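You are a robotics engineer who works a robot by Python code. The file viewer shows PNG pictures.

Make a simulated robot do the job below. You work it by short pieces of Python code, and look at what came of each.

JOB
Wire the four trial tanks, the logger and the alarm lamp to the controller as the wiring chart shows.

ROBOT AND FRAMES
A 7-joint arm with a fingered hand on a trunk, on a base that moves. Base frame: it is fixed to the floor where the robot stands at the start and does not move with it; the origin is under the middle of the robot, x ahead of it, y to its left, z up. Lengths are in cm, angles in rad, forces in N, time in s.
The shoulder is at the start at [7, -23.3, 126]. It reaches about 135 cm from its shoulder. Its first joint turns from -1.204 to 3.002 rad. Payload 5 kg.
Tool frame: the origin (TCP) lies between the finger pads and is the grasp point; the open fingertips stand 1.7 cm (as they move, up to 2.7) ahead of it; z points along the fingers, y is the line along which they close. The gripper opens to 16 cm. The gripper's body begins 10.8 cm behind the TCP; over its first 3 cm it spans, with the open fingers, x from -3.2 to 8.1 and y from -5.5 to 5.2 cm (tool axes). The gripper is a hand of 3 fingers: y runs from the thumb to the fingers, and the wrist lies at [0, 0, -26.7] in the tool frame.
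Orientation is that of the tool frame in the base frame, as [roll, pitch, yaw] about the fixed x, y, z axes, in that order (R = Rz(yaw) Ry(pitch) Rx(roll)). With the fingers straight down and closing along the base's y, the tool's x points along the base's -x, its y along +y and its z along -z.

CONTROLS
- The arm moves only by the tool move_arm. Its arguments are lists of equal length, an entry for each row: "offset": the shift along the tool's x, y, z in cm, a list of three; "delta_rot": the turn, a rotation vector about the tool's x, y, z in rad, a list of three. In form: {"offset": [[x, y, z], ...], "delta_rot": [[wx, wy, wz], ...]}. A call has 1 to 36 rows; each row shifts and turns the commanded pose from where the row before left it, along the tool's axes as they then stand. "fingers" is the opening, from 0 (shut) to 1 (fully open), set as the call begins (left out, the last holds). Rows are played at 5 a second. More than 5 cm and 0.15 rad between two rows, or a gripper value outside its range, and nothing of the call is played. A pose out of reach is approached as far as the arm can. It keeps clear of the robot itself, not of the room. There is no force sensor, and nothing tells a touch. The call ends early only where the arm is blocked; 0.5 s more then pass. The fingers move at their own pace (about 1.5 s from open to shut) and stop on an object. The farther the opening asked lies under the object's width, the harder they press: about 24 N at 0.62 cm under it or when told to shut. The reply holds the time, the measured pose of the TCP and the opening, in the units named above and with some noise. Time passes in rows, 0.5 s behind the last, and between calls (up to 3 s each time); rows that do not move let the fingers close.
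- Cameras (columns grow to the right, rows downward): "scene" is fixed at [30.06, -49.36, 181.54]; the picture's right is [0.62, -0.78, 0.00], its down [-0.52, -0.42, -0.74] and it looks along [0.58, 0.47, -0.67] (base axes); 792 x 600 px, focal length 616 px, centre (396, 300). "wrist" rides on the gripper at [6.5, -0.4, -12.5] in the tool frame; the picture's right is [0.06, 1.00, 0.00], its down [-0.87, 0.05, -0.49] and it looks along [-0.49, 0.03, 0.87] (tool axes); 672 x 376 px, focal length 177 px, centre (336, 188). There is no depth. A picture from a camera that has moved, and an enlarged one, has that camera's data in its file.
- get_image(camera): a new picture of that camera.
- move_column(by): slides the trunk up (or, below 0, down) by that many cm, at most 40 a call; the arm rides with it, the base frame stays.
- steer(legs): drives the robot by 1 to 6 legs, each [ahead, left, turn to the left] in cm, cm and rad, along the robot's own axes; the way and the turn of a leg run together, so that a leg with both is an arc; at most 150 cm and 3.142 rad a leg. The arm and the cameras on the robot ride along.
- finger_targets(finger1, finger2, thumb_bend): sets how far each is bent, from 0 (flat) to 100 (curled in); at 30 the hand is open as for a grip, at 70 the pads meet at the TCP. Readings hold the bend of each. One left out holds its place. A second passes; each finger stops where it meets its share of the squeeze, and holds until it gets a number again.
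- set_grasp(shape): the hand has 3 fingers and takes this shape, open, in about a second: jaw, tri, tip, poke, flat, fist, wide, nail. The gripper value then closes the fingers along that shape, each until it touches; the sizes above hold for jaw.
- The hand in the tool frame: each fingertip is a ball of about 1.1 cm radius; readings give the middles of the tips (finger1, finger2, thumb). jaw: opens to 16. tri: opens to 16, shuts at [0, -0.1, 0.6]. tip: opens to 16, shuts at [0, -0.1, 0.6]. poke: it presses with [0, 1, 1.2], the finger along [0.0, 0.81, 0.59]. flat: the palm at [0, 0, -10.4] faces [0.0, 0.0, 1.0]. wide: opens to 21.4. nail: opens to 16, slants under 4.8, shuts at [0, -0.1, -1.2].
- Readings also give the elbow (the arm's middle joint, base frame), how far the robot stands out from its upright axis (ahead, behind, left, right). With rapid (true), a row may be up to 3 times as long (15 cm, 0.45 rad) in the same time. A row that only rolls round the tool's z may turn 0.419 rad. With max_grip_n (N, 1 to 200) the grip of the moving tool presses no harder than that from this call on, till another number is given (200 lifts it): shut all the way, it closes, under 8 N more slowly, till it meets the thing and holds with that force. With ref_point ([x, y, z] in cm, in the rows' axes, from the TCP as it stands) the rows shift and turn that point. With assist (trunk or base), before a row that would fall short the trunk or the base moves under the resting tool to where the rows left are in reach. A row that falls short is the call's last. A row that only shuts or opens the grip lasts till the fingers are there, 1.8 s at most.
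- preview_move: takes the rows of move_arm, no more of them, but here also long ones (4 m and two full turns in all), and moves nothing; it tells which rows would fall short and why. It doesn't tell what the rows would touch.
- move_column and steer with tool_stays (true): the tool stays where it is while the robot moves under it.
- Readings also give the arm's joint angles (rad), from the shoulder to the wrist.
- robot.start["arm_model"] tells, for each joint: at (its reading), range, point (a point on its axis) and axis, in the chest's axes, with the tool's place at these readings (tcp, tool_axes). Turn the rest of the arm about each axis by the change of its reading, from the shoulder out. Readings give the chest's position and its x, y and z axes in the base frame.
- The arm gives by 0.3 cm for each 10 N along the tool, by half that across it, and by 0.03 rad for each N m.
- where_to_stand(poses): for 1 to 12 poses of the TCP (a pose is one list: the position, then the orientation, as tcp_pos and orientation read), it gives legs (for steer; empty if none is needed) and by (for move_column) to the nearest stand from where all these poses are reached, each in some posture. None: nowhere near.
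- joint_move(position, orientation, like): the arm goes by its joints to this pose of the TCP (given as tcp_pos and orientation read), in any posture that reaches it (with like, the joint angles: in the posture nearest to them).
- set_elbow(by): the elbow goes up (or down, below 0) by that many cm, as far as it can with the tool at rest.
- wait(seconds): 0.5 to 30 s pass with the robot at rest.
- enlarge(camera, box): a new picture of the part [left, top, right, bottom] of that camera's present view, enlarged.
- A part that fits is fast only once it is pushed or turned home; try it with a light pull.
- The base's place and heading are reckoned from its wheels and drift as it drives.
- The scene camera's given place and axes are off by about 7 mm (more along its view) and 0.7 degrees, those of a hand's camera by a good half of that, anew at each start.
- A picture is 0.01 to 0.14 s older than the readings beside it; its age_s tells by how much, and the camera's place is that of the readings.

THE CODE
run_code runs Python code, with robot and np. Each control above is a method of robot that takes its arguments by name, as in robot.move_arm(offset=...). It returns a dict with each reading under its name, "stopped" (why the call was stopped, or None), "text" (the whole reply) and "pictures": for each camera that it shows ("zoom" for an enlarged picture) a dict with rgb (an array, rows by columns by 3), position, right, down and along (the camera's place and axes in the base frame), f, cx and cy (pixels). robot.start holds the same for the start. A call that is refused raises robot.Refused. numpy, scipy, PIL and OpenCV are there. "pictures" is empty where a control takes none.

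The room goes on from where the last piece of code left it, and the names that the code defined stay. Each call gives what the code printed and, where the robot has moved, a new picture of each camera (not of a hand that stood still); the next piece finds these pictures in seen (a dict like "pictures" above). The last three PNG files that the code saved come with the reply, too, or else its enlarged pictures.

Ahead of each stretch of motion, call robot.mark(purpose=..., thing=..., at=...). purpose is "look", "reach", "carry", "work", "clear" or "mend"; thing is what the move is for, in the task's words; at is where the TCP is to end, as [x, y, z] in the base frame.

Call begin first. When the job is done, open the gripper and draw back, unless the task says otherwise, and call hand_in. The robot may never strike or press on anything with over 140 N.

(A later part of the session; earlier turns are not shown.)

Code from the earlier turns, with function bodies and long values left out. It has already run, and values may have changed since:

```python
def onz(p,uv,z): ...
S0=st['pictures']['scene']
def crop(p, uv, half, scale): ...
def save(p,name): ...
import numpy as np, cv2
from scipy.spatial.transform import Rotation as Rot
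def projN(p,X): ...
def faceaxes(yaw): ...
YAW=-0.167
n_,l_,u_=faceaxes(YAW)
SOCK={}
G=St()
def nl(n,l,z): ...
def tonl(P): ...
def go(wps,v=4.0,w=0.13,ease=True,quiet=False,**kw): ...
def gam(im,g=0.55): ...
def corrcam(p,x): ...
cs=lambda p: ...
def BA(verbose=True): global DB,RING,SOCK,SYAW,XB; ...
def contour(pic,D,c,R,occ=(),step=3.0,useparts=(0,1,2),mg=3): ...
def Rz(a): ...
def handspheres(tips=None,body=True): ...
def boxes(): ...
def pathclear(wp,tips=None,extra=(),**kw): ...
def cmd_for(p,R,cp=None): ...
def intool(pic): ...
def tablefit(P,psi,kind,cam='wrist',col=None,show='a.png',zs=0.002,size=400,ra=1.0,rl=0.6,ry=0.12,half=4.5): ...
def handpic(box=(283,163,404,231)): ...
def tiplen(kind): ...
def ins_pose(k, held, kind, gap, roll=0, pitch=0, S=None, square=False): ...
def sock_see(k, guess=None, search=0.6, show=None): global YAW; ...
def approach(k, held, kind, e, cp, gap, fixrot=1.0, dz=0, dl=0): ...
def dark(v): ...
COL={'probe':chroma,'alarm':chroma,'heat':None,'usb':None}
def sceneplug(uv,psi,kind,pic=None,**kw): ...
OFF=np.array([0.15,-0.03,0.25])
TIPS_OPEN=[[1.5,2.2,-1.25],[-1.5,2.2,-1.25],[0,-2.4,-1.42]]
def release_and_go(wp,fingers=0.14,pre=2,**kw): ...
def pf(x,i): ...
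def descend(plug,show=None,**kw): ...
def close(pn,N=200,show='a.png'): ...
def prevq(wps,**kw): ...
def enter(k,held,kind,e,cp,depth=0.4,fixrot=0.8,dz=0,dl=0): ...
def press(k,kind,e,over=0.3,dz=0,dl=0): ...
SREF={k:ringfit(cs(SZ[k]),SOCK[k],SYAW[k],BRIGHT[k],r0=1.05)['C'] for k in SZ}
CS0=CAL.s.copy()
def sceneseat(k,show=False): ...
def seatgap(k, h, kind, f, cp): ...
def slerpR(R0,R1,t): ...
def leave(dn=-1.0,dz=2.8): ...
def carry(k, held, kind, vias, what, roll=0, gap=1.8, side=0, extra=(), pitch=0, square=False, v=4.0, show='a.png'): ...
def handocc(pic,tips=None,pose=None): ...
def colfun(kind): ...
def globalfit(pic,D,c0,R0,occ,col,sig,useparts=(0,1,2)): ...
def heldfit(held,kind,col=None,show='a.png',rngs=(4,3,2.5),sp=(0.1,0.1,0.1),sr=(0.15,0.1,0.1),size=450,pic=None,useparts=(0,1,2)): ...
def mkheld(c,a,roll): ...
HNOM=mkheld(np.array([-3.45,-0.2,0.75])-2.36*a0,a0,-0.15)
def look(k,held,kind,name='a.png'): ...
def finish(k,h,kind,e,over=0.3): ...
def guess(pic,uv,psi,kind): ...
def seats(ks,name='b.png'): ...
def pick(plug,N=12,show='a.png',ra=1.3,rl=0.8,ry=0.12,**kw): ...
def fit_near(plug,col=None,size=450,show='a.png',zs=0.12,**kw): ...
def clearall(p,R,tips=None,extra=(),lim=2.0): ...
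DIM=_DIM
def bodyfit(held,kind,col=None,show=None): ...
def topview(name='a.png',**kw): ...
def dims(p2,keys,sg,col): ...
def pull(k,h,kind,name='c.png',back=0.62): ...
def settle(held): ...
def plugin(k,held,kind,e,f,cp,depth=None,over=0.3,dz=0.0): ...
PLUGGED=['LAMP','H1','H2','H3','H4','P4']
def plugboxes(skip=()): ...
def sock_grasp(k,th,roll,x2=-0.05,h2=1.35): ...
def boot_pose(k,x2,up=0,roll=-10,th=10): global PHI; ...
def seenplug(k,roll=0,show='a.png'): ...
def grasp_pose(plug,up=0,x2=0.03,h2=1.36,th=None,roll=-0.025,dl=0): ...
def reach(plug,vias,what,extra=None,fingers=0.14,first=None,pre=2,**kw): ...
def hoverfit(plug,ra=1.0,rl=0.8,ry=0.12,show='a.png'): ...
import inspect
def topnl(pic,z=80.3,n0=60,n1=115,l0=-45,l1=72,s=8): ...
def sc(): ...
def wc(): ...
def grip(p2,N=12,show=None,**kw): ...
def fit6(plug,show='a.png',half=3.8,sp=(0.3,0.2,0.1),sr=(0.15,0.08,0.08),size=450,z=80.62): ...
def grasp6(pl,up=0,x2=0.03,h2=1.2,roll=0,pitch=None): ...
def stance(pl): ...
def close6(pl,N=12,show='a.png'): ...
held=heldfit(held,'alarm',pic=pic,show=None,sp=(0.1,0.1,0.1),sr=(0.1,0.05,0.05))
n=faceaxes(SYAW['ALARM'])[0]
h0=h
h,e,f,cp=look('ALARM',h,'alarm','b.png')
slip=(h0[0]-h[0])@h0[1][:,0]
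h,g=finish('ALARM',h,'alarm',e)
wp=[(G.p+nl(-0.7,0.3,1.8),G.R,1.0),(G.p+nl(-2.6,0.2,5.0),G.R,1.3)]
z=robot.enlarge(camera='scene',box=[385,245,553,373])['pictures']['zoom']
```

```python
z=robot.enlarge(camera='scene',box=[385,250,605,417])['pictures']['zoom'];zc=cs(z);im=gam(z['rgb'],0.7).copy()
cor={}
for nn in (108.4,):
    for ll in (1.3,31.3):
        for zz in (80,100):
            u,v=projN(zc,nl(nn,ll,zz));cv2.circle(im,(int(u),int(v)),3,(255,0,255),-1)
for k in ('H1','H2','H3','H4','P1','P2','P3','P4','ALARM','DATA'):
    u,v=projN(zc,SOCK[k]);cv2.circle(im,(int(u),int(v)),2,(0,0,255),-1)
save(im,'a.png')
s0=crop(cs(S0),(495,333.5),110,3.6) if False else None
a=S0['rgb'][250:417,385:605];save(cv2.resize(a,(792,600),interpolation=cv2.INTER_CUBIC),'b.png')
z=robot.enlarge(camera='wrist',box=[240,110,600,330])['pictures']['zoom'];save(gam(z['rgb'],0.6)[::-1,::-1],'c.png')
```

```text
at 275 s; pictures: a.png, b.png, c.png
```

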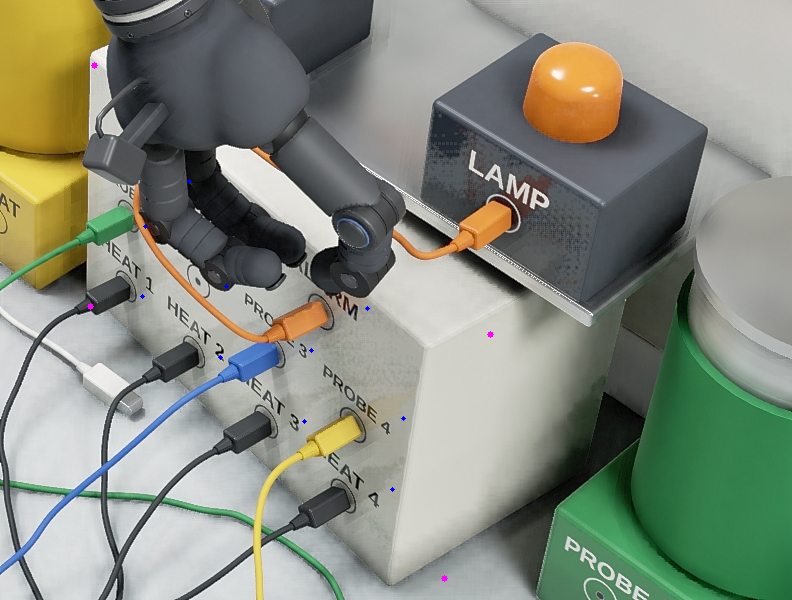

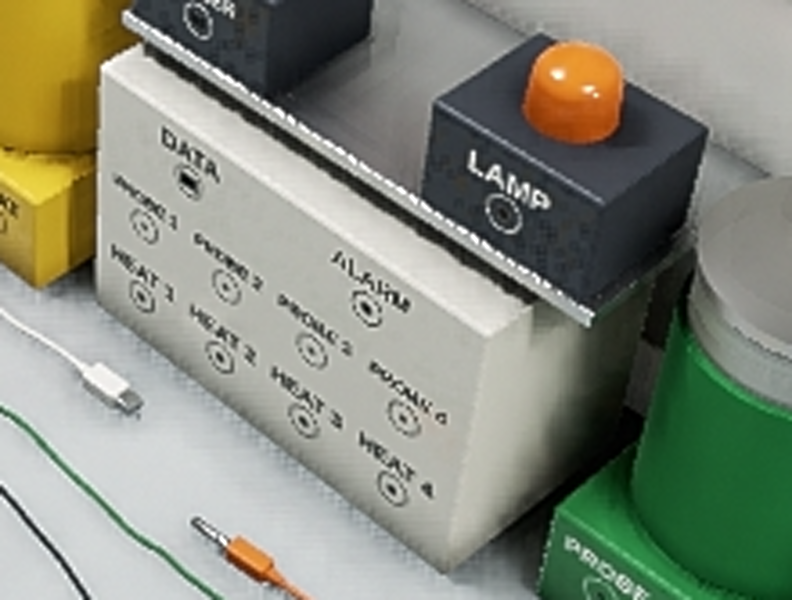

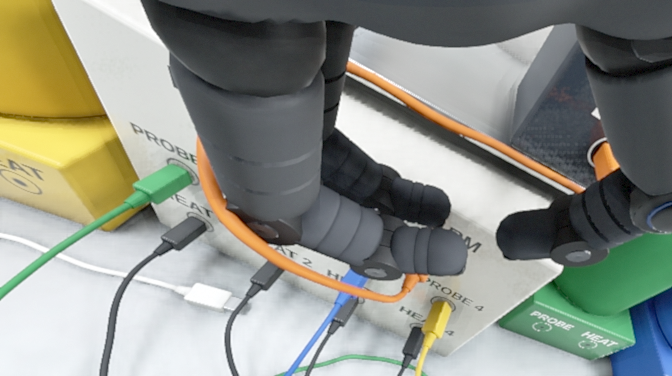

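```python
from scipy.optimize import least_squares
zc2=corrcam(robot.enlarge(camera='scene',box=[385,250,605,417])['pictures']['zoom'],CS0)
for nm,uv,zz in [('RB now',(390,584),80),('RT now',(429,348),100),('RB was',(446,573),80),('RT was',(487,335),100),('LT now',(90,56),100),('LT was',(101,67),100),('P2 now',(199,280),90),('P2 was',(227,287),90),('P4 now',(351,427),90),('P4 was',(403,417),90),('H1 now',(125,293),84),('H1 was',(142,296),84)]:
    print(nm,tonl(onz(zc,uv,zz)))
r=robot.get_image(camera='wrist');print({k:r.get(k) for k in r if k not in('pictures','text')})
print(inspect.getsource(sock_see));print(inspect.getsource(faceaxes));print(SYAW);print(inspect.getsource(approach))
save(np.zeros((4,4,3),np.uint8),'t.png')
```

```text
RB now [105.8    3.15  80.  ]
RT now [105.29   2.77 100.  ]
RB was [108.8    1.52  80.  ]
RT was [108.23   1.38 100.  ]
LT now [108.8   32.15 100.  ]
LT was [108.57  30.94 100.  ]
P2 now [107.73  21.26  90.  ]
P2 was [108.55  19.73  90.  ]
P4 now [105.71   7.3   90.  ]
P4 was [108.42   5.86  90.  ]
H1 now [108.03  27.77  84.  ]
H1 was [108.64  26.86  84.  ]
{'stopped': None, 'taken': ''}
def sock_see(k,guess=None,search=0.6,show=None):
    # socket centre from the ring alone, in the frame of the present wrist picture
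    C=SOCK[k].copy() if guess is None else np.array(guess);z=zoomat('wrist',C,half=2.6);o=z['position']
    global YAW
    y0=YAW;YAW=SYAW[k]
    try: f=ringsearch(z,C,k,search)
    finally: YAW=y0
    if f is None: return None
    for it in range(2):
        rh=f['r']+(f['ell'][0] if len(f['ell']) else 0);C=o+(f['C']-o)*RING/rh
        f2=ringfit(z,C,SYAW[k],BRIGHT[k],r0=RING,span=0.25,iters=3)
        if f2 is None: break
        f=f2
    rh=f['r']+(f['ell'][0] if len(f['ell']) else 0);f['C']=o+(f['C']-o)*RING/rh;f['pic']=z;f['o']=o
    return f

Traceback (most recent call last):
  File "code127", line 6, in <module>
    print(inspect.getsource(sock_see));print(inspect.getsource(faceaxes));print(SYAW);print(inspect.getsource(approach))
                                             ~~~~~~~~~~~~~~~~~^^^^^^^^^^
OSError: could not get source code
at 275 s; pictures: 856_zoom.png
```

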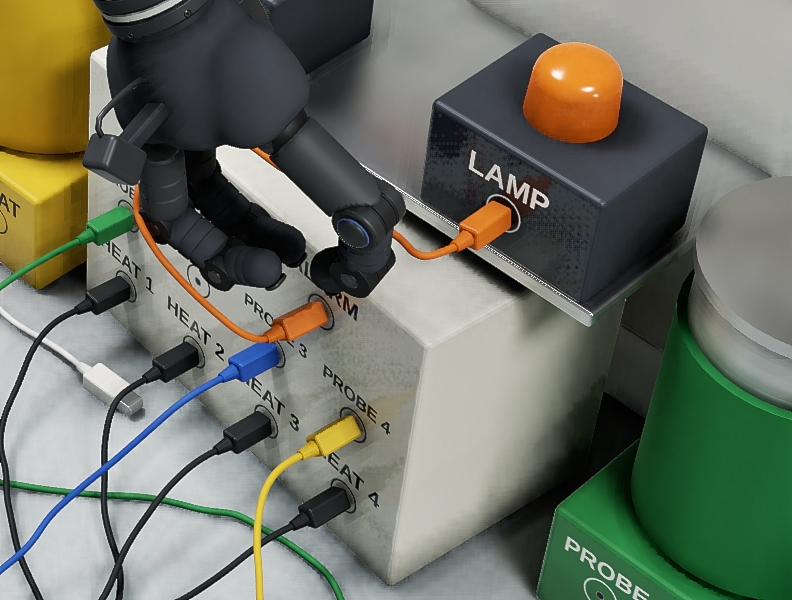

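```python
tgt=G.p+nl(-0.8,-5.5,0.9)
robot.mark(purpose='mend',thing='orange lead: slacken its loop round the fingers',at=list(tgt))
go([(G.p+nl(-0.3,-2.0,0.45),G.R,0.9),(tgt,G.R,1.1)])
z=robot.enlarge(camera='scene',box=[400,245,568,373])['pictures']['zoom'];save(gam(z['rgb'],0.6),'a.png')
```

```text
t 276.6 stop None tcp [102.01 -13.36 101.72] nl [102.81   3.78 101.72] err [ 0.28 -0.23  0.15] rerr [0.002, -0.001, 0.0] w 2.29 bend [70.0, 70.0, 55.0] 
  tips [[1.52, 2.25, -1.08], [-1.5, 2.22, -1.17], [0.02, -2.33, -1.35]] q [1.873, 0.658, -2.327, 1.796, -1.312, -0.241, 1.145] elb [76.01, -25.6, 158.21]
at 277 s; pictures: scene, wrist, a.png
```

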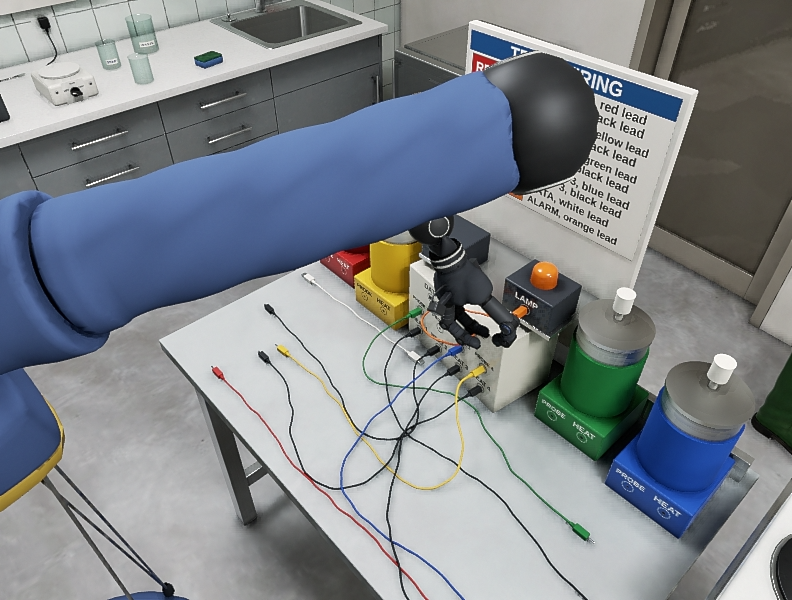

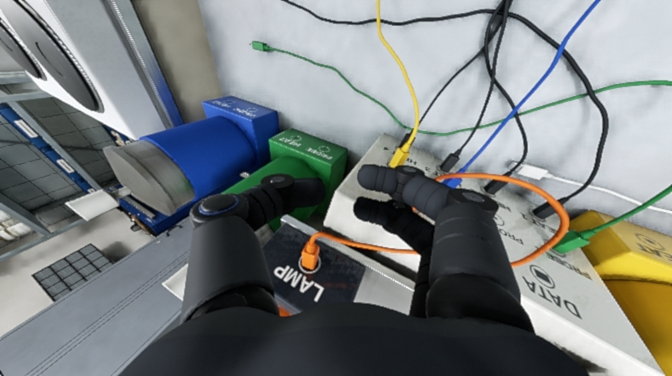

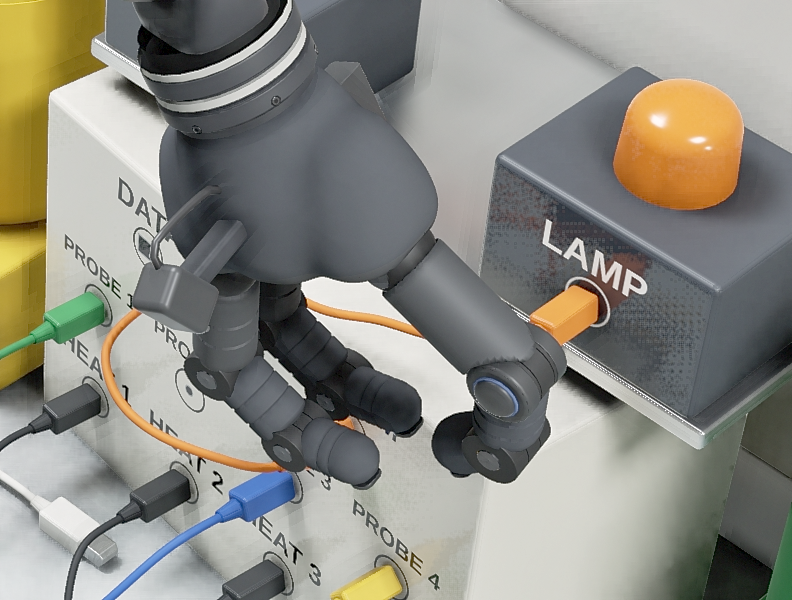

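```python
CK=['H1','H2','H3','H4','P1','P2','P3','P4','DATA','ALARM']
SOCK0={k:SOCK[k].copy() for k in SOCK};SREF0={k:SREF[k].copy() for k in SREF};SYAW0=dict(SYAW)
print({k:round(SYAW[k]-YAW,3) for k in SYAW});print({k:(tonl(SOCK[k])-tonl(SREF[k])).round(2).tolist() for k in SOCK})
CC=nl(108.5,16.3,0)
def setC(x):
    G.cx=np.array(x);Rc=Rz(x[2]);t=nl(x[0],x[1],0)
    for k in CK:
        SOCK[k]=CC+t+Rc@(SOCK0[k]-CC);SREF[k]=CC+t+Rc@(SREF0[k]-CC);SYAW[k]=SYAW0[k]+x[2]
setC([-1.45,1.35,-0.107])
boxes0=boxes
def boxes():
    B=[b for b in boxes0() if b[0]!='C'];Rc=Rz(G.cx[2]);t=nl(G.cx[0],G.cx[1],0)
    E=[tonl(CC+t+Rc@(nl(108.45+0.011*(l-16.3),l,0)-CC)) for l in np.linspace(1.3,31.3,16)]
    return B+[('C',[(a[0]+b[0])/2,a[1],70],[130,b[1],100]) for a,b in zip(E[:-1],E[1:])]
def clearall(p,R,tips=None,extra=(),lim=2.0):
    S=handspheres(tips);X=S[:,:3]@R.T+p;X=np.c_[X@n_,X@l_,X[:,2]];out={}
    for nm,lo,hi in boxes()+list(extra):
        d=np.linalg.norm(np.maximum(np.maximum(np.array(lo)-X,X-np.array(hi)),0),axis=1)-S[:,3]
        if d.min()<min(lim,out.get(nm,(9,))[0]): out[nm]=(round(float(d.min()),2),S[d.argmin(),:3].round(1).tolist())
    return out
gr=sceneplug((581,532),YAW-np.pi/2,'probe',pic=robot.get_image(camera='scene')['pictures']['scene'],size=400)
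save(topnl(sc()),'b.png')
print(clearall(*grasp_pose(gr),TIPS_OPEN,extra=plugboxes(),lim=4))
for k,kind in (('GP','probe'),('GH','heat'),('BP','probe'),('BH','heat')):
  for ro in (-10,0,10,20): print(k,ro,clearall(*ins_pose(k,HNOM,kind,-DIM[kind]['pl'],roll=np.radians(ro)),TIPS_OPEN,extra=plugboxes(),lim=2.0))
```

```text
{'RP': np.float64(-0.008), 'RH': np.float64(-0.008), 'YP': np.float64(-0.001), 'YH': np.float64(-0.001), 'GP': np.float64(0.004), 'GH': np.float64(0.004), 'BP': np.float64(0.017), 'BH': np.float64(0.017), 'P1': np.float64(-0.012), 'P2': np.float64(-0.012), 'P3': np.float64(-0.012), 'P4': np.float64(-0.012), 'H1': np.float64(-0.012), 'H2': np.float64(-0.012), 'H3': np.float64(-0.012), 'H4': np.float64(-0.012), 'DATA': np.float64(-0.012), 'ALARM': np.float64(-0.012), 'LOG': np.float64(-0.0), 'LAMP': np.float64(-0.0)}
{'RP': [0.0, 0.0, 0.0], 'RH': [0.0, 0.0, 0.0], 'YP': [-0.0, -0.0, -0.0], 'YH': [0.0, 0.0, 0.0], 'GP': [0.0, -0.0, -0.0], 'GH': [-0.0, 0.0, -0.0], 'BP': [0.0, -0.0, 0.0], 'BH': [-0.0, 0.0, -0.0], 'P1': [-0.0, -0.0, -0.0], 'P2': [0.0, 0.01, -0.0], 'P3': [0.0, 0.0, -0.0], 'P4': [-0.0, -0.0, -0.0], 'H1': [-0.0, -0.01, 0.0], 'H2': [0.0, 0.0, 0.0], 'H3': [-0.0, -0.0, 0.0], 'H4': [-0.0, -0.01, 0.0], 'DATA': [-0.0, -0.0, 0.0], 'ALARM': [0.0, 0.0, 0.0], 'LOG': [0.0, 0.0, -0.0], 'LAMP': [0.0, 0.0, -0.0]}
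plug [91.662, -40.398, -1.733, 80.61] nl [ 97.1  -24.6   80.61] n 143 rms 0.36 sdz 0.00
{'B': (3.01, [-1.5, 6.6, -4.7])}
GP -10 {'G': (0.35, [-1.5, 2.2, -1.2]), 'shelf': (0.9, [0.0, 0.0, -19.0]), 'lamp': (1.45, [0.0, 0.0, -19.0]), 'C': (0.81, [-1.5, 6.6, -4.7]), 'LAMPc': (1.57, [0.0, 0.0, -24.3])}
GP 0 {'G': (0.35, [-1.5, 2.2, -1.2]), 'shelf': (1.93, [-1.2, 3.2, -15.0]), 'C': (1.56, [-1.5, 6.6, -4.7])}
GP 10 {'G': (0.35, [-1.5, 2.2, -1.2])}
GP 20 {'G': (0.35, [-1.5, 2.2, -1.2])}
GH -10 {'G': (0.32, [-1.5, 2.2, -1.2]), 'B': (1.27, [0.0, -6.4, -5.0])}
GH 0 {'G': (0.32, [-1.5, 2.2, -1.2]), 'B': (-0.1, [0.0, -6.4, -5.0])}
GH 10 {'G': (0.32, [-1.5, 2.2, -1.2]), 'B': (-0.98, [0.0, -6.4, -5.0])}
GH 20 {'G': (0.32, [-1.5, 2.2, -1.2]), 'B': (-1.26, [0.0, -6.4, -5.0]), 'Bcyl': (1.58, [0.0, 0.0, -21.7])}
BP -10 {'B': (0.43, [-1.5, 2.2, -1.2])}
BP 0 {'B': (0.42, [-1.5, 2.2, -1.2])}
BP 10 {'B': (0.42, [-1.5, 2.2, -1.2])}
BP 20 {'B': (0.41, [-1.5, 2.2, -1.2])}
BH -10 {'B': (0.31, [-1.5, 2.2, -1.2])}
BH 0 {'B': (0.31, [-1.5, 2.2, -1.2])}
BH 10 {'B': (0.3, [-1.5, 2.2, -1.2])}
BH 20 {'B': (0.29, [-1.5, 2.2, -1.2])}
at 277 s; pictures: a.png, b.png
```

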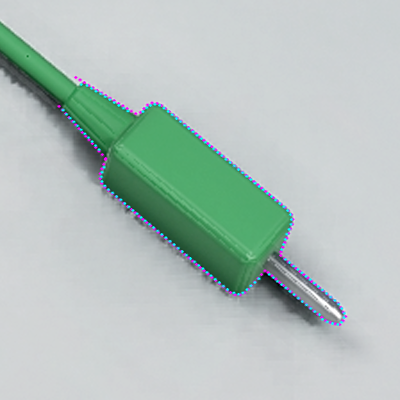

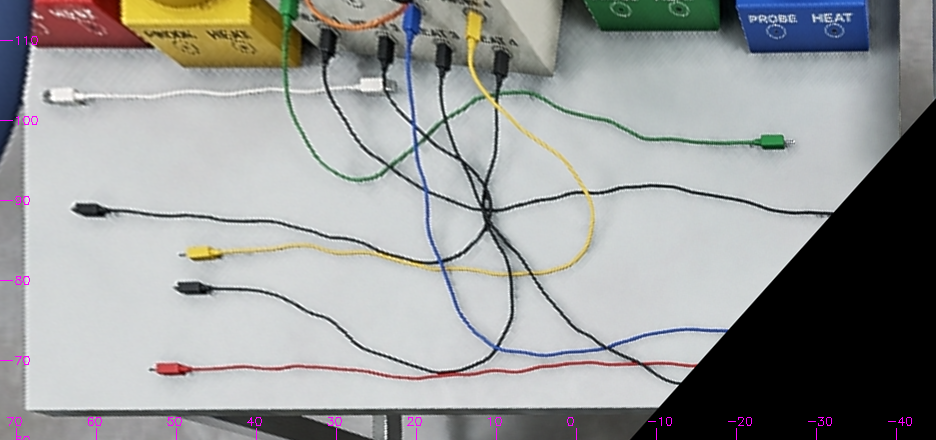

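```python
G.last=None
reach(gr,[(94,-12,96,0.55)],'green lead, right plug',first=[(G.p+nl(-5,-1.2,0.6),G.R,2.2)],pre=0)
p2=hoverfit(gr);p6=fit6(p2,show='b.png',z=80.6,size=350)
```

```text
path (2.66, 'C', [-1.5, 2.2, -1.2]) grasp (3.01, 'B', [-1.5, 6.6, -4.7])
t 280.7 stop None tcp [ 91.86 -39.4   83.38] nl [ 97.13 -23.58  83.38] err [ 0.13 -0.06  0.18] rerr [0.007, 0.003, 0.009] w 2.29 bend [70.0, 70.0, 55.0] 
  tips [[1.52, 2.25, -1.08], [-1.5, 2.22, -1.17], [0.02, -2.33, -1.35]] q [1.559, 1.119, -2.149, 1.491, -1.072, -0.112, 1.972] elb [58.65, -42.51, 143.23]
plug [91.575, -40.727, -1.731, 80.341] nl [ 97.07 -24.94  80.34] n 117 rms 0.26 sdz 0.04
held shift [0.2, 0.03, -0.29] rot [0.012, -0.004, 0.0] n 143 rms 0.49 tip [-3.6  -0.56  3.69] axis [-0.976, -0.143, 0.165] f2,th [[-0.46, 2.52, 4.34], [-1.32, -2.2, 4.46]]
world nl [ 97.08 -24.96  80.31] roll 0.012 pitch(nose down) -0.004 psi -1.731
at 281 s; pictures: scene, wrist, a.png, b.png
```

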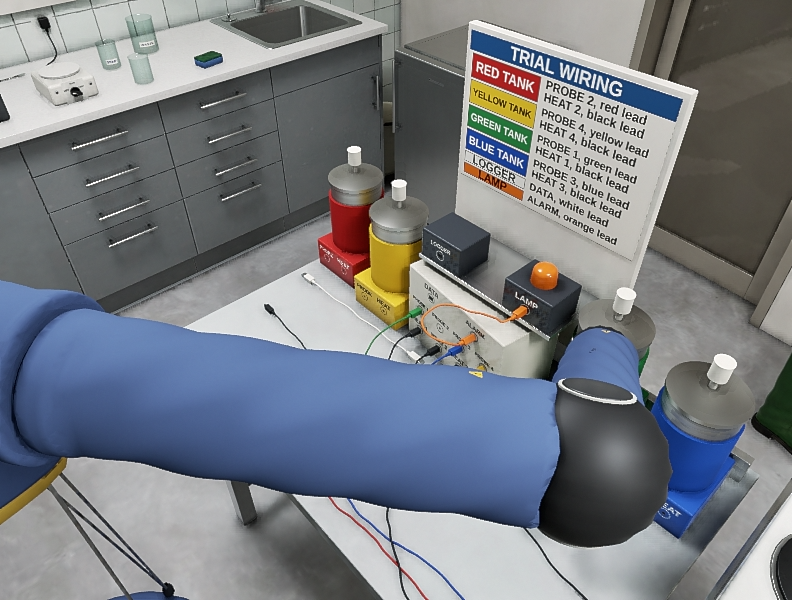

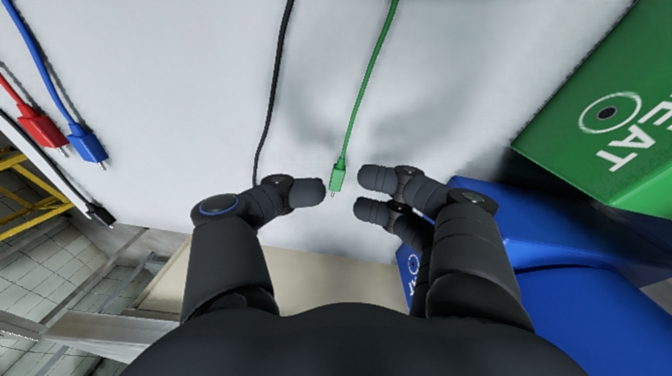

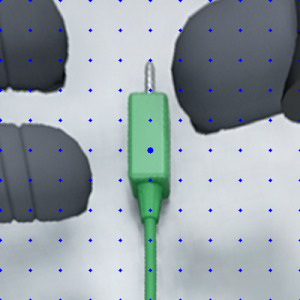

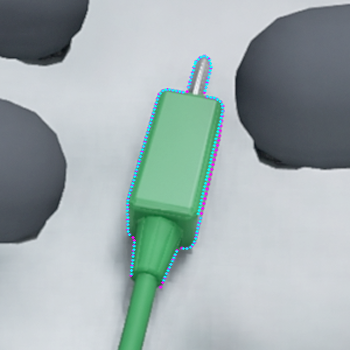

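```python
def grip6(pl,h2=1.22,roll=0,pitch=0,x2=0.0,show='a.png',N=12,lo=1.08,hi=1.34):
    T=cmd_for(*grasp6(pl,h2=h2,roll=roll,pitch=pitch,x2=x2));dz=G.p[2]-T[0][2]
    go([(T[0]+min(1.3,dz*0.5)*u_,T[1],1.2),(T[0],T[1],0.7)],w=0.06,quiet=True)
    for it in range(2):
        pl=fit6(pl,half=3.3,z=pl['c'][2],sp=(0.25,0.2,0.15),sr=(0.04,0.03,0.05),show='b.png',size=300);S=stance(pl);G.pn=pl
        assert G.info['n']>90 and G.info['rms']<0.6,'fit doubtful'
        if -0.25<S[1][0]<0.2 and lo<S[1][2]<hi and abs(S[1][1]+S[2][1])<0.9: return close6(pl,N,show)
        T=cmd_for(*grasp6(pl,h2=h2,roll=roll,pitch=pitch,x2=x2));assert it==0 and np.linalg.norm(T[0]-G.p)<0.7,'stance doubtful'
        go([(T[0],T[1],0.4)],w=0.03,quiet=True)
held=grip6(p6)
```

```text
held shift [-0.2, 0.07, 0.09] rot [-0.024, -0.001, -0.001] n 156 rms 0.28 tip [-3.73 -0.65  0.45] axis [-0.976, -0.135, 0.17] f2,th [[-0.05, 2.52, 1.18], [-0.95, -2.2, 1.15]]
world nl [ 97.15 -24.76  80.4 ] roll -0.012 pitch(nose down) -0.005 psi -1.732
stance [[-2.94, 2.13, 0.75], [-0.05, 2.52, 1.18], [-0.95, -2.2, 1.15]]
t 283.3 bend [74.0, 74.0, 59.0] tips [[1.48, 1.34, -1.22], [-1.53, 1.2, -1.23], [-0.02, -1.55, -1.28]] w 0.64
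held shift [0.02, 0.17, 0.07] rot [-0.053, 0.002, 0.005] n 100 rms 0.27 tip [-3.79 -0.47  0.39] axis [-0.976, -0.13, 0.172] f2,th [[0.09, 1.28, 1.26], [-1.04, -1.63, 0.92]]
at 283 s; pictures: scene, wrist, b.png, a.png
```

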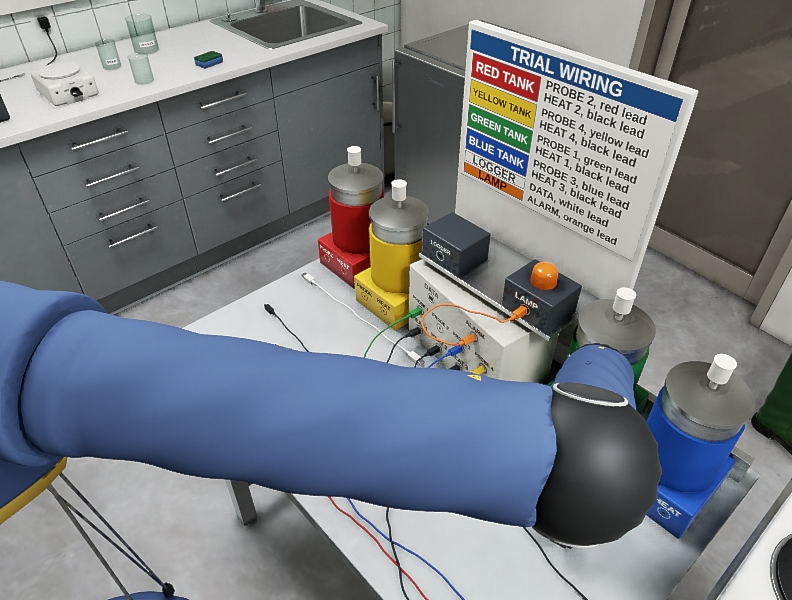

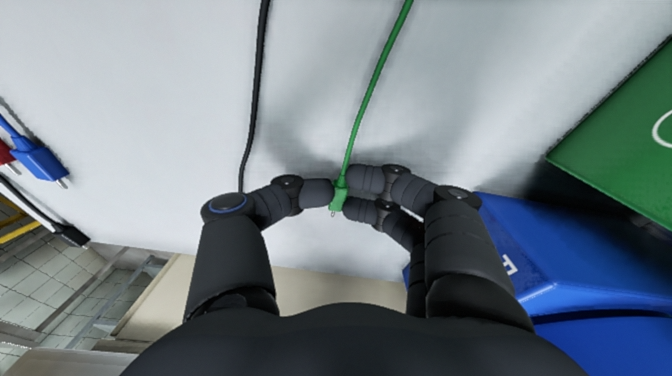

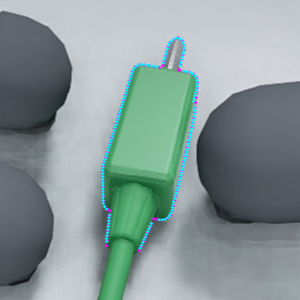

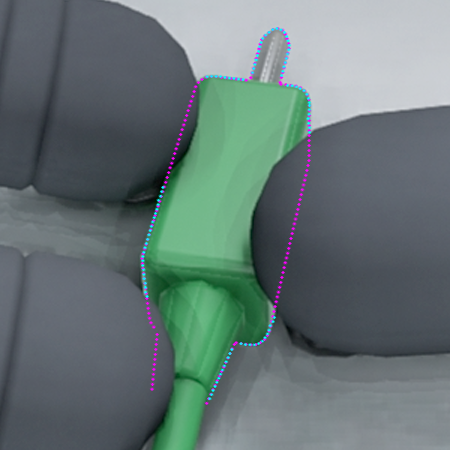

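```python
def settle2(held): return held[0]+held[1]@np.array([-0.01,0,-0.06]),held[1]@Rot.from_rotvec([-0.09,0.02,0.02]).as_matrix()
held=settle2(held)
held,e,f,cp=carry('GP',held,'probe',[(94.5,-19,86.5,0.45),(96,-9.5,86.5,0.92)],'green lead',roll=8,side=-0.3,extra=plugboxes())
```

```text
home (0.14, 'G', [-1.5, 1.2, -1.2])
path (2.73, 'C', [-1.5, 6.1, -4.7])
t 287.5 stop None tcp [102.99 -24.48  83.78] nl [105.63  -7.02  83.78] err [ 0.26 -0.15  0.26] rerr [0.003, -0.001, 0.004] w 0.54 bend [74.0, 74.0, 59.0] 
  tips [[1.51, 1.1, -1.26], [-1.53, 1.2, -1.23], [-0.02, -1.55, -1.28]] q [1.531, 1.056, -2.117, 1.529, -0.745, -0.007, 0.538] elb [61.56, -40.66, 142.71]
held shift [0.01, 0.01, -0.15] rot [-0.084, -0.004, 0.039] n 73 rms 0.32 tip [-3.75 -0.32  0.67] axis [-0.978, -0.073, 0.198] f2,th [[0.14, 1.0, 1.67], [-1.15, -1.73, 0.82]]
GP ring n 90 rms 0.001 ell [-0.001, 0.0] seen-map [-0.09 -0.12  0.03] | socket-tip (gap,left,up) [ 1.79 -0.17  0.19] axis [0.999, 0.041, 0.001]
at 288 s; pictures: scene, wrist, a.png
```

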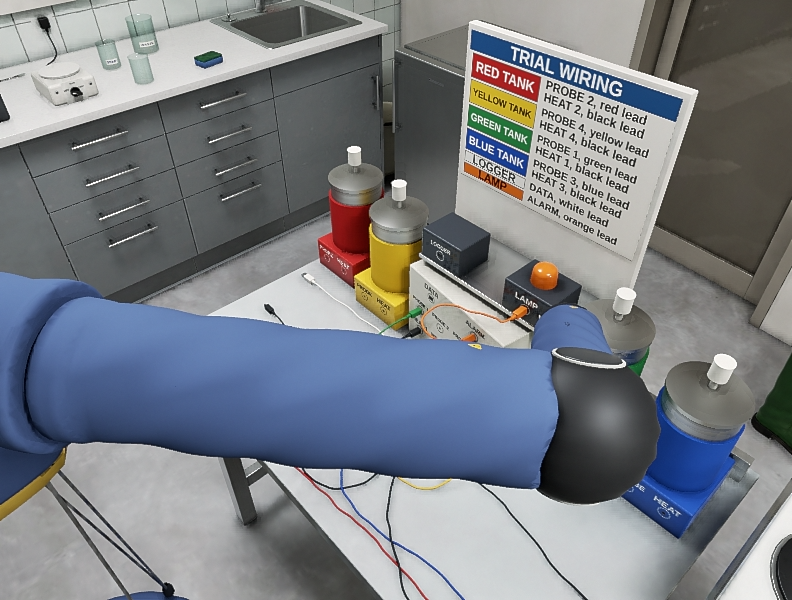

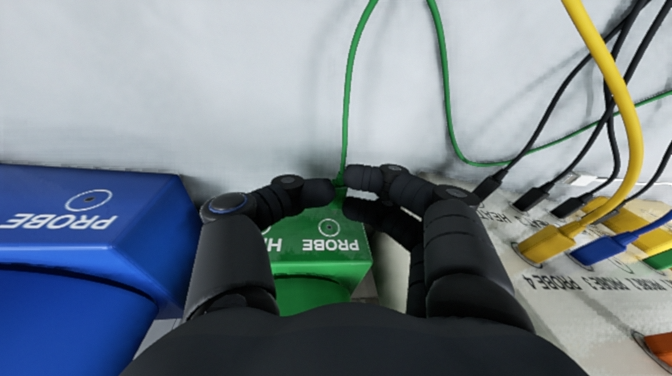

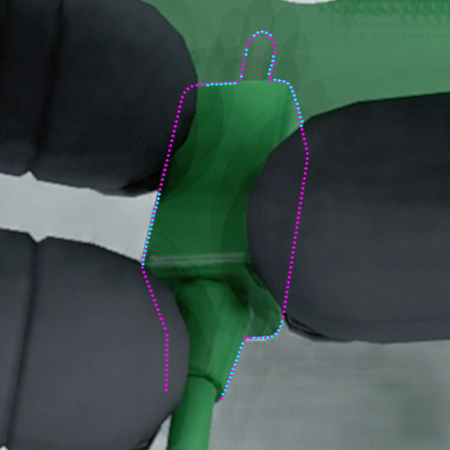

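```python
h,g=plugin('GP',held,'probe',e,f,cp)
```

```text
t 289.4 stop None tcp [105.22 -24.85  83.91] nl [107.89  -7.01  83.91] err [ 0.2  -0.09  0.19] rerr [0.006, 0.001, 0.002] w 0.53 bend [74.0, 73.0, 59.0] 
  tips [[1.51, 1.1, -1.26], [-1.53, 1.2, -1.23], [-0.02, -1.55, -1.28]] q [1.52, 1.025, -2.1, 1.47, -0.756, 0.017, 0.559] elb [62.78, -39.32, 142.56]
held shift [-0.02, 0.01, -0.02] rot [0.017, 0.01, 0.002] n 58 rms 0.47 tip [-3.72 -0.31  0.71] axis [-0.975, -0.073, 0.208] f2,th [[0.14, 1.02, 1.68], [-1.14, -1.73, 0.86]]
GP ring n 51 rms 0.008 ell [] seen-map [ 0.06 -0.13 -0.02] | socket-tip (gap,left,up) [-0.5  -0.03  0.08] axis [1.0, 0.01, -0.012]
t 291.1 stop None tcp [106.04 -25.04  83.98] nl [108.73  -7.07  83.98] err [-0.16 -0.06  0.2 ] rerr [0.006, 0.001, 0.002] w 0.23 bend [74.0, 73.0, 60.0] 
  tips [[1.43, 1.1, -1.24], [-1.42, 1.25, -1.09], [-0.01, -1.46, -1.34]] q [1.517, 1.011, -2.094, 1.443, -0.761, 0.031, 0.552] elb [63.55, -39.29, 142.31]
held shift [-0.22, 0.05, -0.02] rot [0.02, 0.014, 0.014] n 52 rms 0.42 tip [-3.48 -0.22  0.75] axis [-0.973, -0.062, 0.224] f2,th [[0.28, 1.07, 1.53], [-0.98, -1.67, 0.98]]
GP ring n 29 rms 0.006 ell [] seen-map [ 0.07 -0.15 -0.06] | socket-tip (gap,left,up) [-1.01  0.    0.  ] axis [0.999, 0.024, -0.028]
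  GAP 0.35
Traceback (most recent call last):
  File "code133", line 1, in <module>
    h,g=plugin('GP',held,'probe',e,f,cp)
        ~~~~~~^^^^^^^^^^^^^^^^^^^^^^^^^^
  File "code85", line 9, in plugin
    return finish(k,h,kind,e,over)
  File "code72", line 5, in finish
    assert g<0.14,'not home'
           ^^^^^^
AssertionError: not home
at 291 s; pictures: scene, wrist, b.png
```

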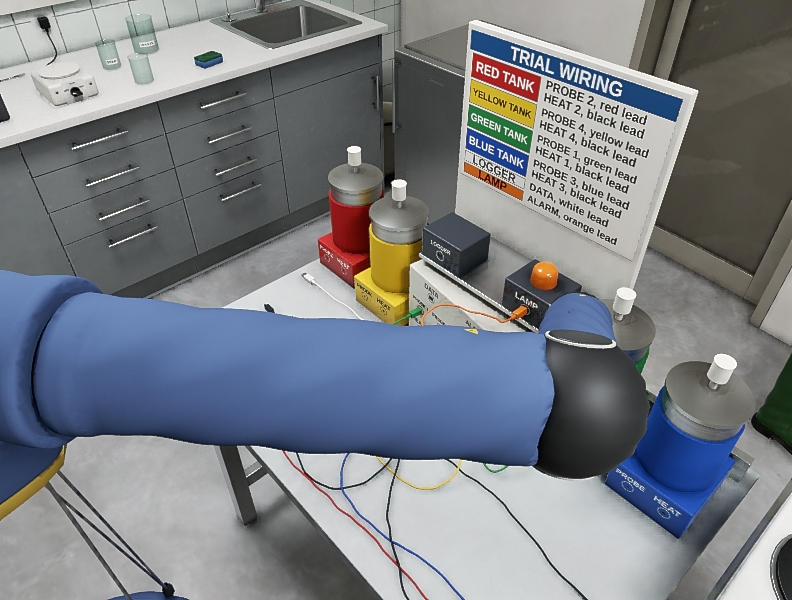

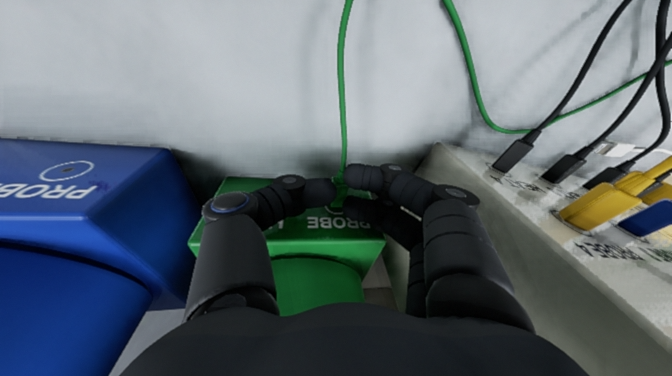

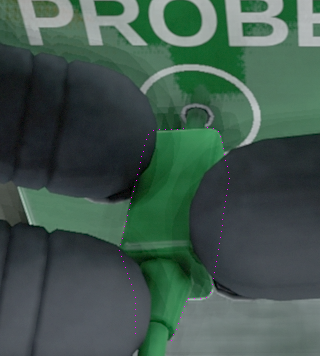

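```python
h=G.h
pic=handpic((305,175,375,225));q=intool(pic);im=gam(pic['rgb'],0.5).copy()
save(im[::-1,::-1],'a.png')
for u,v in contour(q,DIM['probe'],h[0],h[1],step=8,mg=0,useparts=(0,2))[:,4:6]: cv2.circle(im,(int(u),int(v)),0,(255,0,255),-1)
save(im[::-1,::-1],'b.png')
print(((np.array(G.r['fingertips'])-h[0])@h[1]).round(2))
```

```text
[[-2.52  0.84  0.99]
 [ 0.28  1.07  1.53]
 [-0.98 -1.67  0.98]]
at 291 s; pictures: a.png, b.png
```

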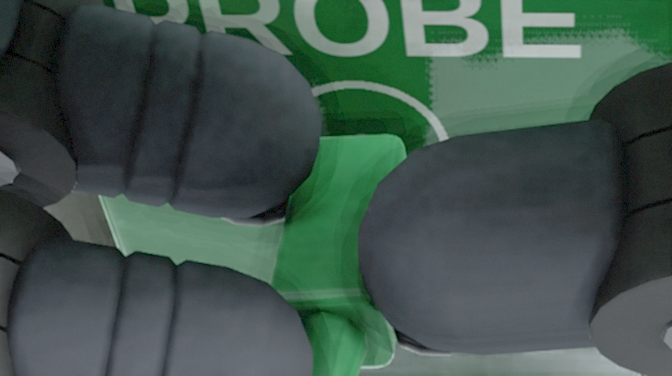

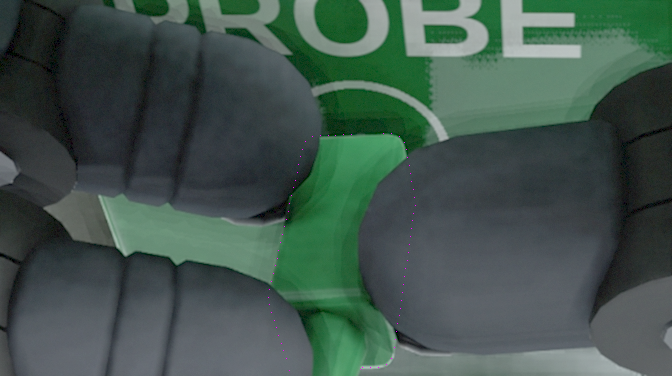

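```python
n=faceaxes(SYAW['GP'])[0]
robot.mark(purpose='work',thing='press the plug home in the green tank PROBE',at=list(G.p+0.45*n))
go([(G.p+0.45*n,G.R)],v=0.16)
h,e,f,cp=look('GP',h,'probe','b.png');g=seatgap('GP',h,'probe',f,cp)
```

```text
t 292.2 stop None tcp [106.36 -25.17  83.99] nl [109.06  -7.14  83.99] err [-0.28 -0.12  0.21] rerr [0.007, 0.001, 0.004] w 0.23 bend [74.0, 73.0, 60.0] 
  tips [[1.43, 1.1, -1.24], [-1.42, 1.25, -1.09], [-0.01, -1.46, -1.34]] q [1.513, 1.005, -2.091, 1.431, -0.761, 0.037, 0.55] elb [63.89, -39.01, 142.03]
held shift [0.01, 0.01, -0.0] rot [0.002, 0.004, 0.004] n 52 rms 0.38 tip [-3.49 -0.2   0.77] axis [-0.972, -0.058, 0.229] f2,th [[0.27, 1.06, 1.54], [-1.0, -1.67, 0.98]]
GP ring n 21 rms 0.002 ell [] seen-map [-0.21 -0.16  0.08] | socket-tip (gap,left,up) [-1.67 -0.09  0.29] axis [0.999, 0.029, -0.031]
  GAP -0.04
at 292 s; pictures: scene, wrist, b.png
```

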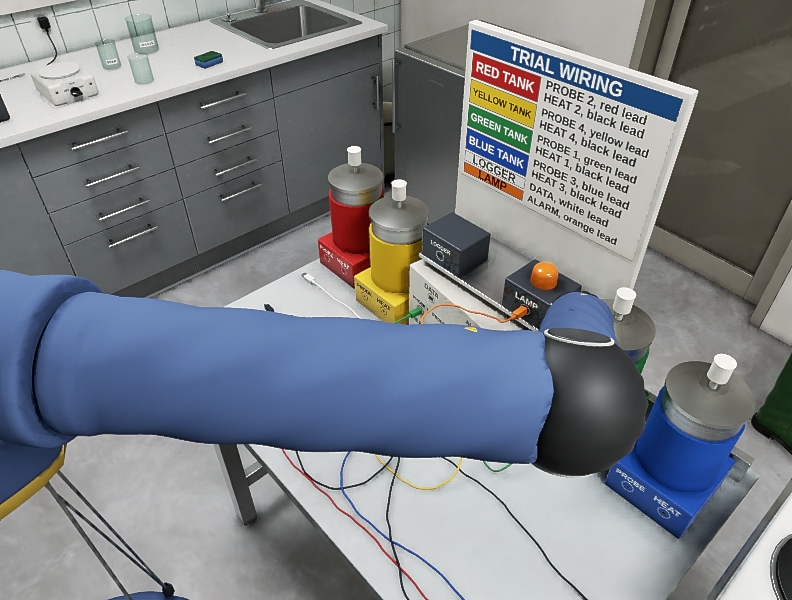

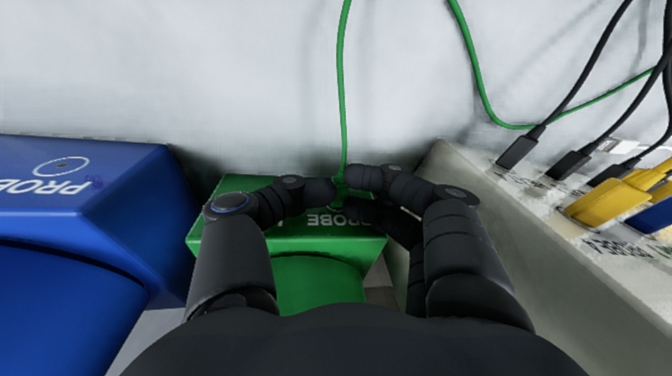

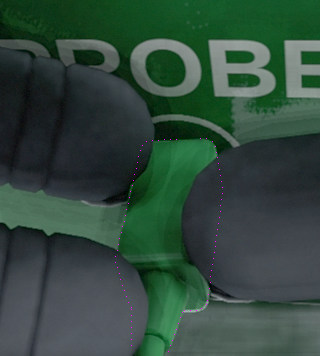

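```python
h,g=pull('GP',h,'probe','c.png',back=0.8)
```

```text
t 293.9 stop None tcp [106.11 -24.9   84.09] nl [108.77  -6.92  84.09] err [0.26 0.02 0.31] rerr [0.008, -0.002, 0.004] w 0.28 bend [74.0, 73.0, 60.0] 
  tips [[1.49, 1.17, -1.13], [-1.48, 1.19, -0.98], [0.0, -1.64, -1.35]] q [1.515, 1.014, -2.087, 1.449, -0.761, 0.024, 0.552] elb [63.64, -39.52, 142.32]
held shift [-0.04, -0.09, -0.02] rot [0.025, 0.011, -0.02] n 61 rms 0.45 tip [-3.58 -0.36  0.81] axis [-0.969, -0.08, 0.236] f2,th [[0.21, 1.16, 1.43], [-1.09, -1.76, 1.01]]
GP ring n 26 rms 0.003 ell [] seen-map [-0.06 -0.15  0.05] | socket-tip (gap,left,up) [-1.47 -0.06  0.17] axis [0.999, 0.005, -0.038]
  GAP 0.05
at 294 s; pictures: scene, wrist, c.png
```

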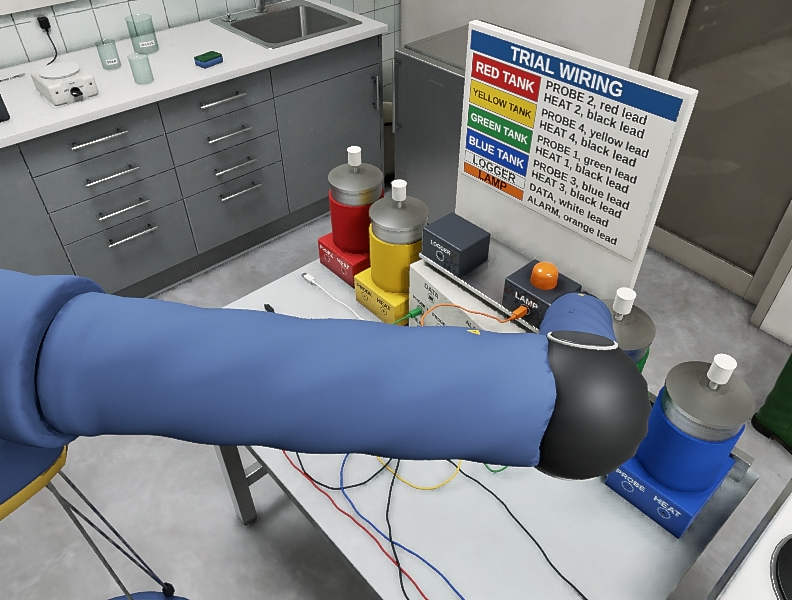

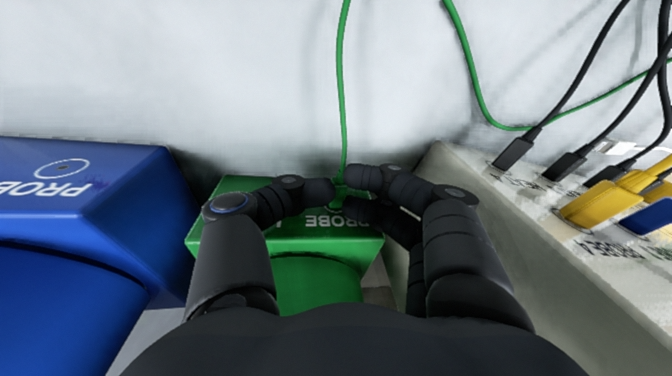

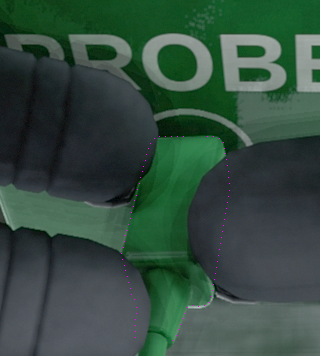

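```python
PLUGGED.append('GP');G.last='GP'
ar=dict(c=nl(88.0,-36,80.5),psi=YAW-np.pi/2-0.03,kind='heat')
reach(ar,[(99,-11,90,0.15),(90.5,-27,89,0.7)],'black lead of HEAT 1, free plug')
save(topnl(wc(),n0=62,n1=105,l0=-48,l1=-10,s=14),'a.png')
```

```text
path (0.46, 'G', [-1.5, 2.2, -1.2]) grasp (9.46, 'counter', [-1.5, 2.2, -1.2])
t 299.1 stop None tcp [ 81.11 -49.28  83.34] nl [ 88.17 -35.11  83.34] err [ 0.22 -0.21  0.25] rerr [0.004, -0.0, 0.005] w 2.19 bend [70.0, 70.0, 55.0] 
  tips [[1.52, 2.15, -1.11], [-1.54, 2.21, -1.07], [0.01, -2.43, -1.27]] q [1.515, 1.342, -2.101, 1.543, -1.051, -0.161, 1.833] elb [46.83, -47.37, 142.99]
at 299 s; pictures: scene, wrist, a.png
```

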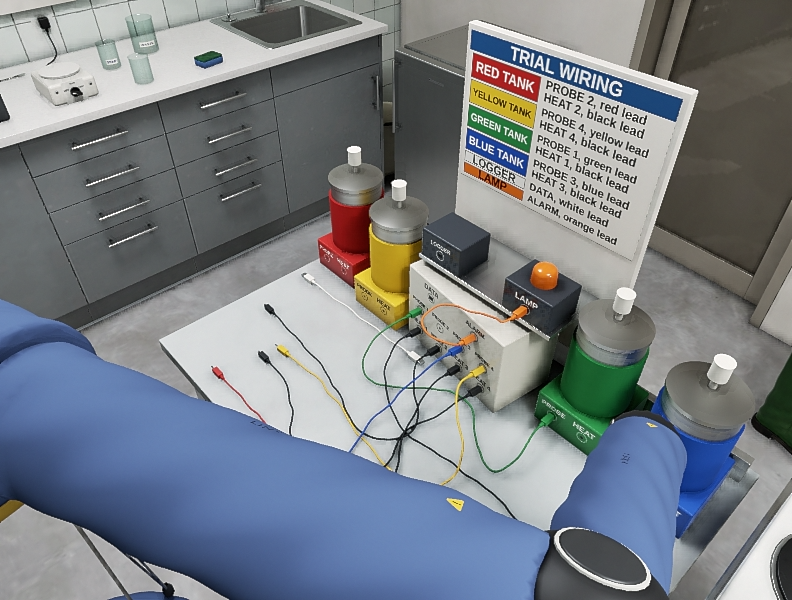

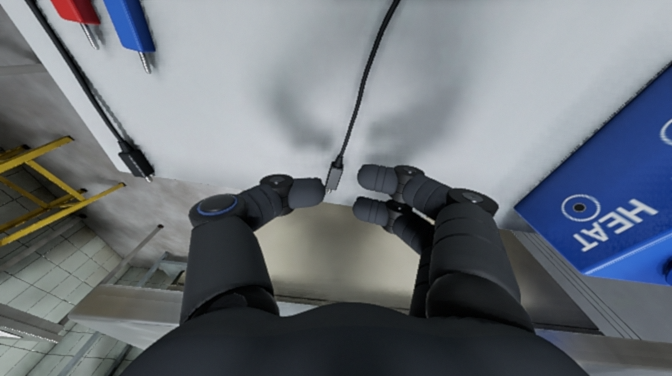

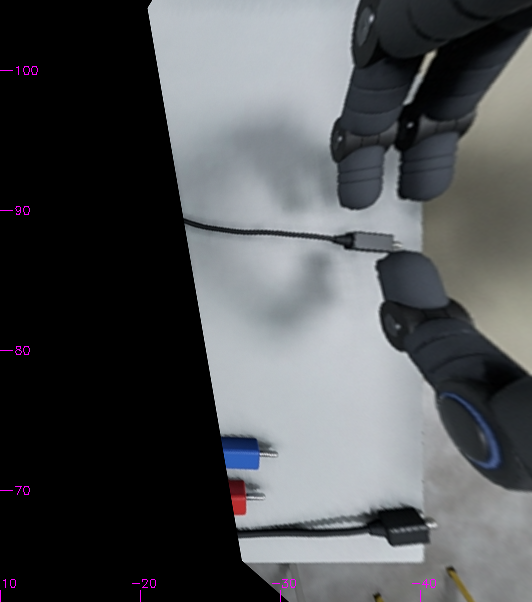

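```python
def hover6(plug,show='b.png',**kw):
    p2=tablefit(plug['c'],plug['psi'],plug['kind'],col=COL[plug['kind']],zs=0.15,half=3.8,show=None,**{**dict(ra=1.0,rl=0.8,ry=0.12),**kw})
    p6=fit6(p2,show=show,z=p2['c'][2],size=300);assert abs(p6['c'][2]-80.5)<0.4 and G.info['n']>80 and G.info['rms']<0.6,'fit doubtful';return p6
p6=hover6(dict(ar,c=nl(87.7,-36.3,80.5)),show='c.png')
assert abs(p6['pitch'])<0.04
held=settle2(grip6(p6,x2=-0.05))
for ro in (-25,-20,-15,-10): print(ro,clearall(*ins_pose('GH',held,'heat',-0.96,roll=np.radians(ro)),TIPS_OPEN,extra=plugboxes(),lim=2.0))
```

```text
plug [80.48, -50.118, -1.833, 80.576] nl [ 87.69 -36.04  80.58] n 134 rms 0.32 sdz 0.04
held shift [0.03, 0.01, -0.05] rot [-0.019, -0.0, 0.001] n 134 rms 0.26 tip [-2.86 -0.98  3.39] axis [-0.964, -0.204, 0.168] f2,th [[-0.31, 2.73, 4.15], [-0.89, -2.13, 4.11]]
world nl [ 87.7  -36.08  80.53] roll -0.019 pitch(nose down) -0.000 psi -1.833
held shift [0.01, 0.11, -0.03] rot [0.0, 0.0, -0.001] n 145 rms 0.23 tip [-3.5  -0.49  0.41] axis [-0.975, -0.137, 0.177] f2,th [[-0.18, 2.39, 1.09], [-1.09, -2.42, 1.05]]
world nl [ 87.8 -36.1  80.5] roll -0.019 pitch(nose down) -0.000 psi -1.833
stance [[-3.1, 2.01, 0.76], [-0.18, 2.39, 1.09], [-1.09, -2.42, 1.05]]
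t 301.9 bend [74.0, 74.0, 59.0] tips [[1.5, 1.16, -1.15], [-1.58, 1.26, -1.17], [0.0, -1.74, -1.32]] w 0.5
held shift [0.08, 0.04, -0.04] rot [-0.022, -0.006, 0.046] n 82 rms 0.35 tip [-3.59 -0.35  0.45] axis [-0.981, -0.091, 0.172] f2,th [[-0.04, 1.38, 1.27], [-1.34, -1.75, 1.1]]
-25 {'G': (0.41, [-1.5, 2.2, -1.2]), 'shelf': (1.79, [0.0, 0.0, -19.0]), 'LAMPc': (1.78, [0.0, 0.0, -27.0]), 'GP': (-1.18, [-1.5, 5.4, -2.9]), 'GPc': (-1.18, [1.5, 6.0, -3.8])}
-20 {'G': (0.41, [-1.5, 2.2, -1.2]), 'GP': (-1.18, [-1.5, 5.4, -2.9]), 'GPc': (-0.61, [1.5, 6.0, -3.8])}
-15 {'G': (0.41, [-1.5, 2.2, -1.2]), 'B': (1.89, [0.0, -6.4, -5.0]), 'GP': (-0.63, [-1.5, 5.4, -2.9]), 'GPc': (-0.22, [1.5, 5.4, -2.9])}
-10 {'G': (0.41, [-1.5, 2.2, -1.2]), 'B': (1.2, [0.0, -6.4, -5.0]), 'GP': (-0.19, [-1.5, 4.8, -2.0]), 'GPc': (0.15, [1.5, 5.4, -2.9])}
at 302 s; pictures: scene, wrist, c.png, b.png, a.png
```

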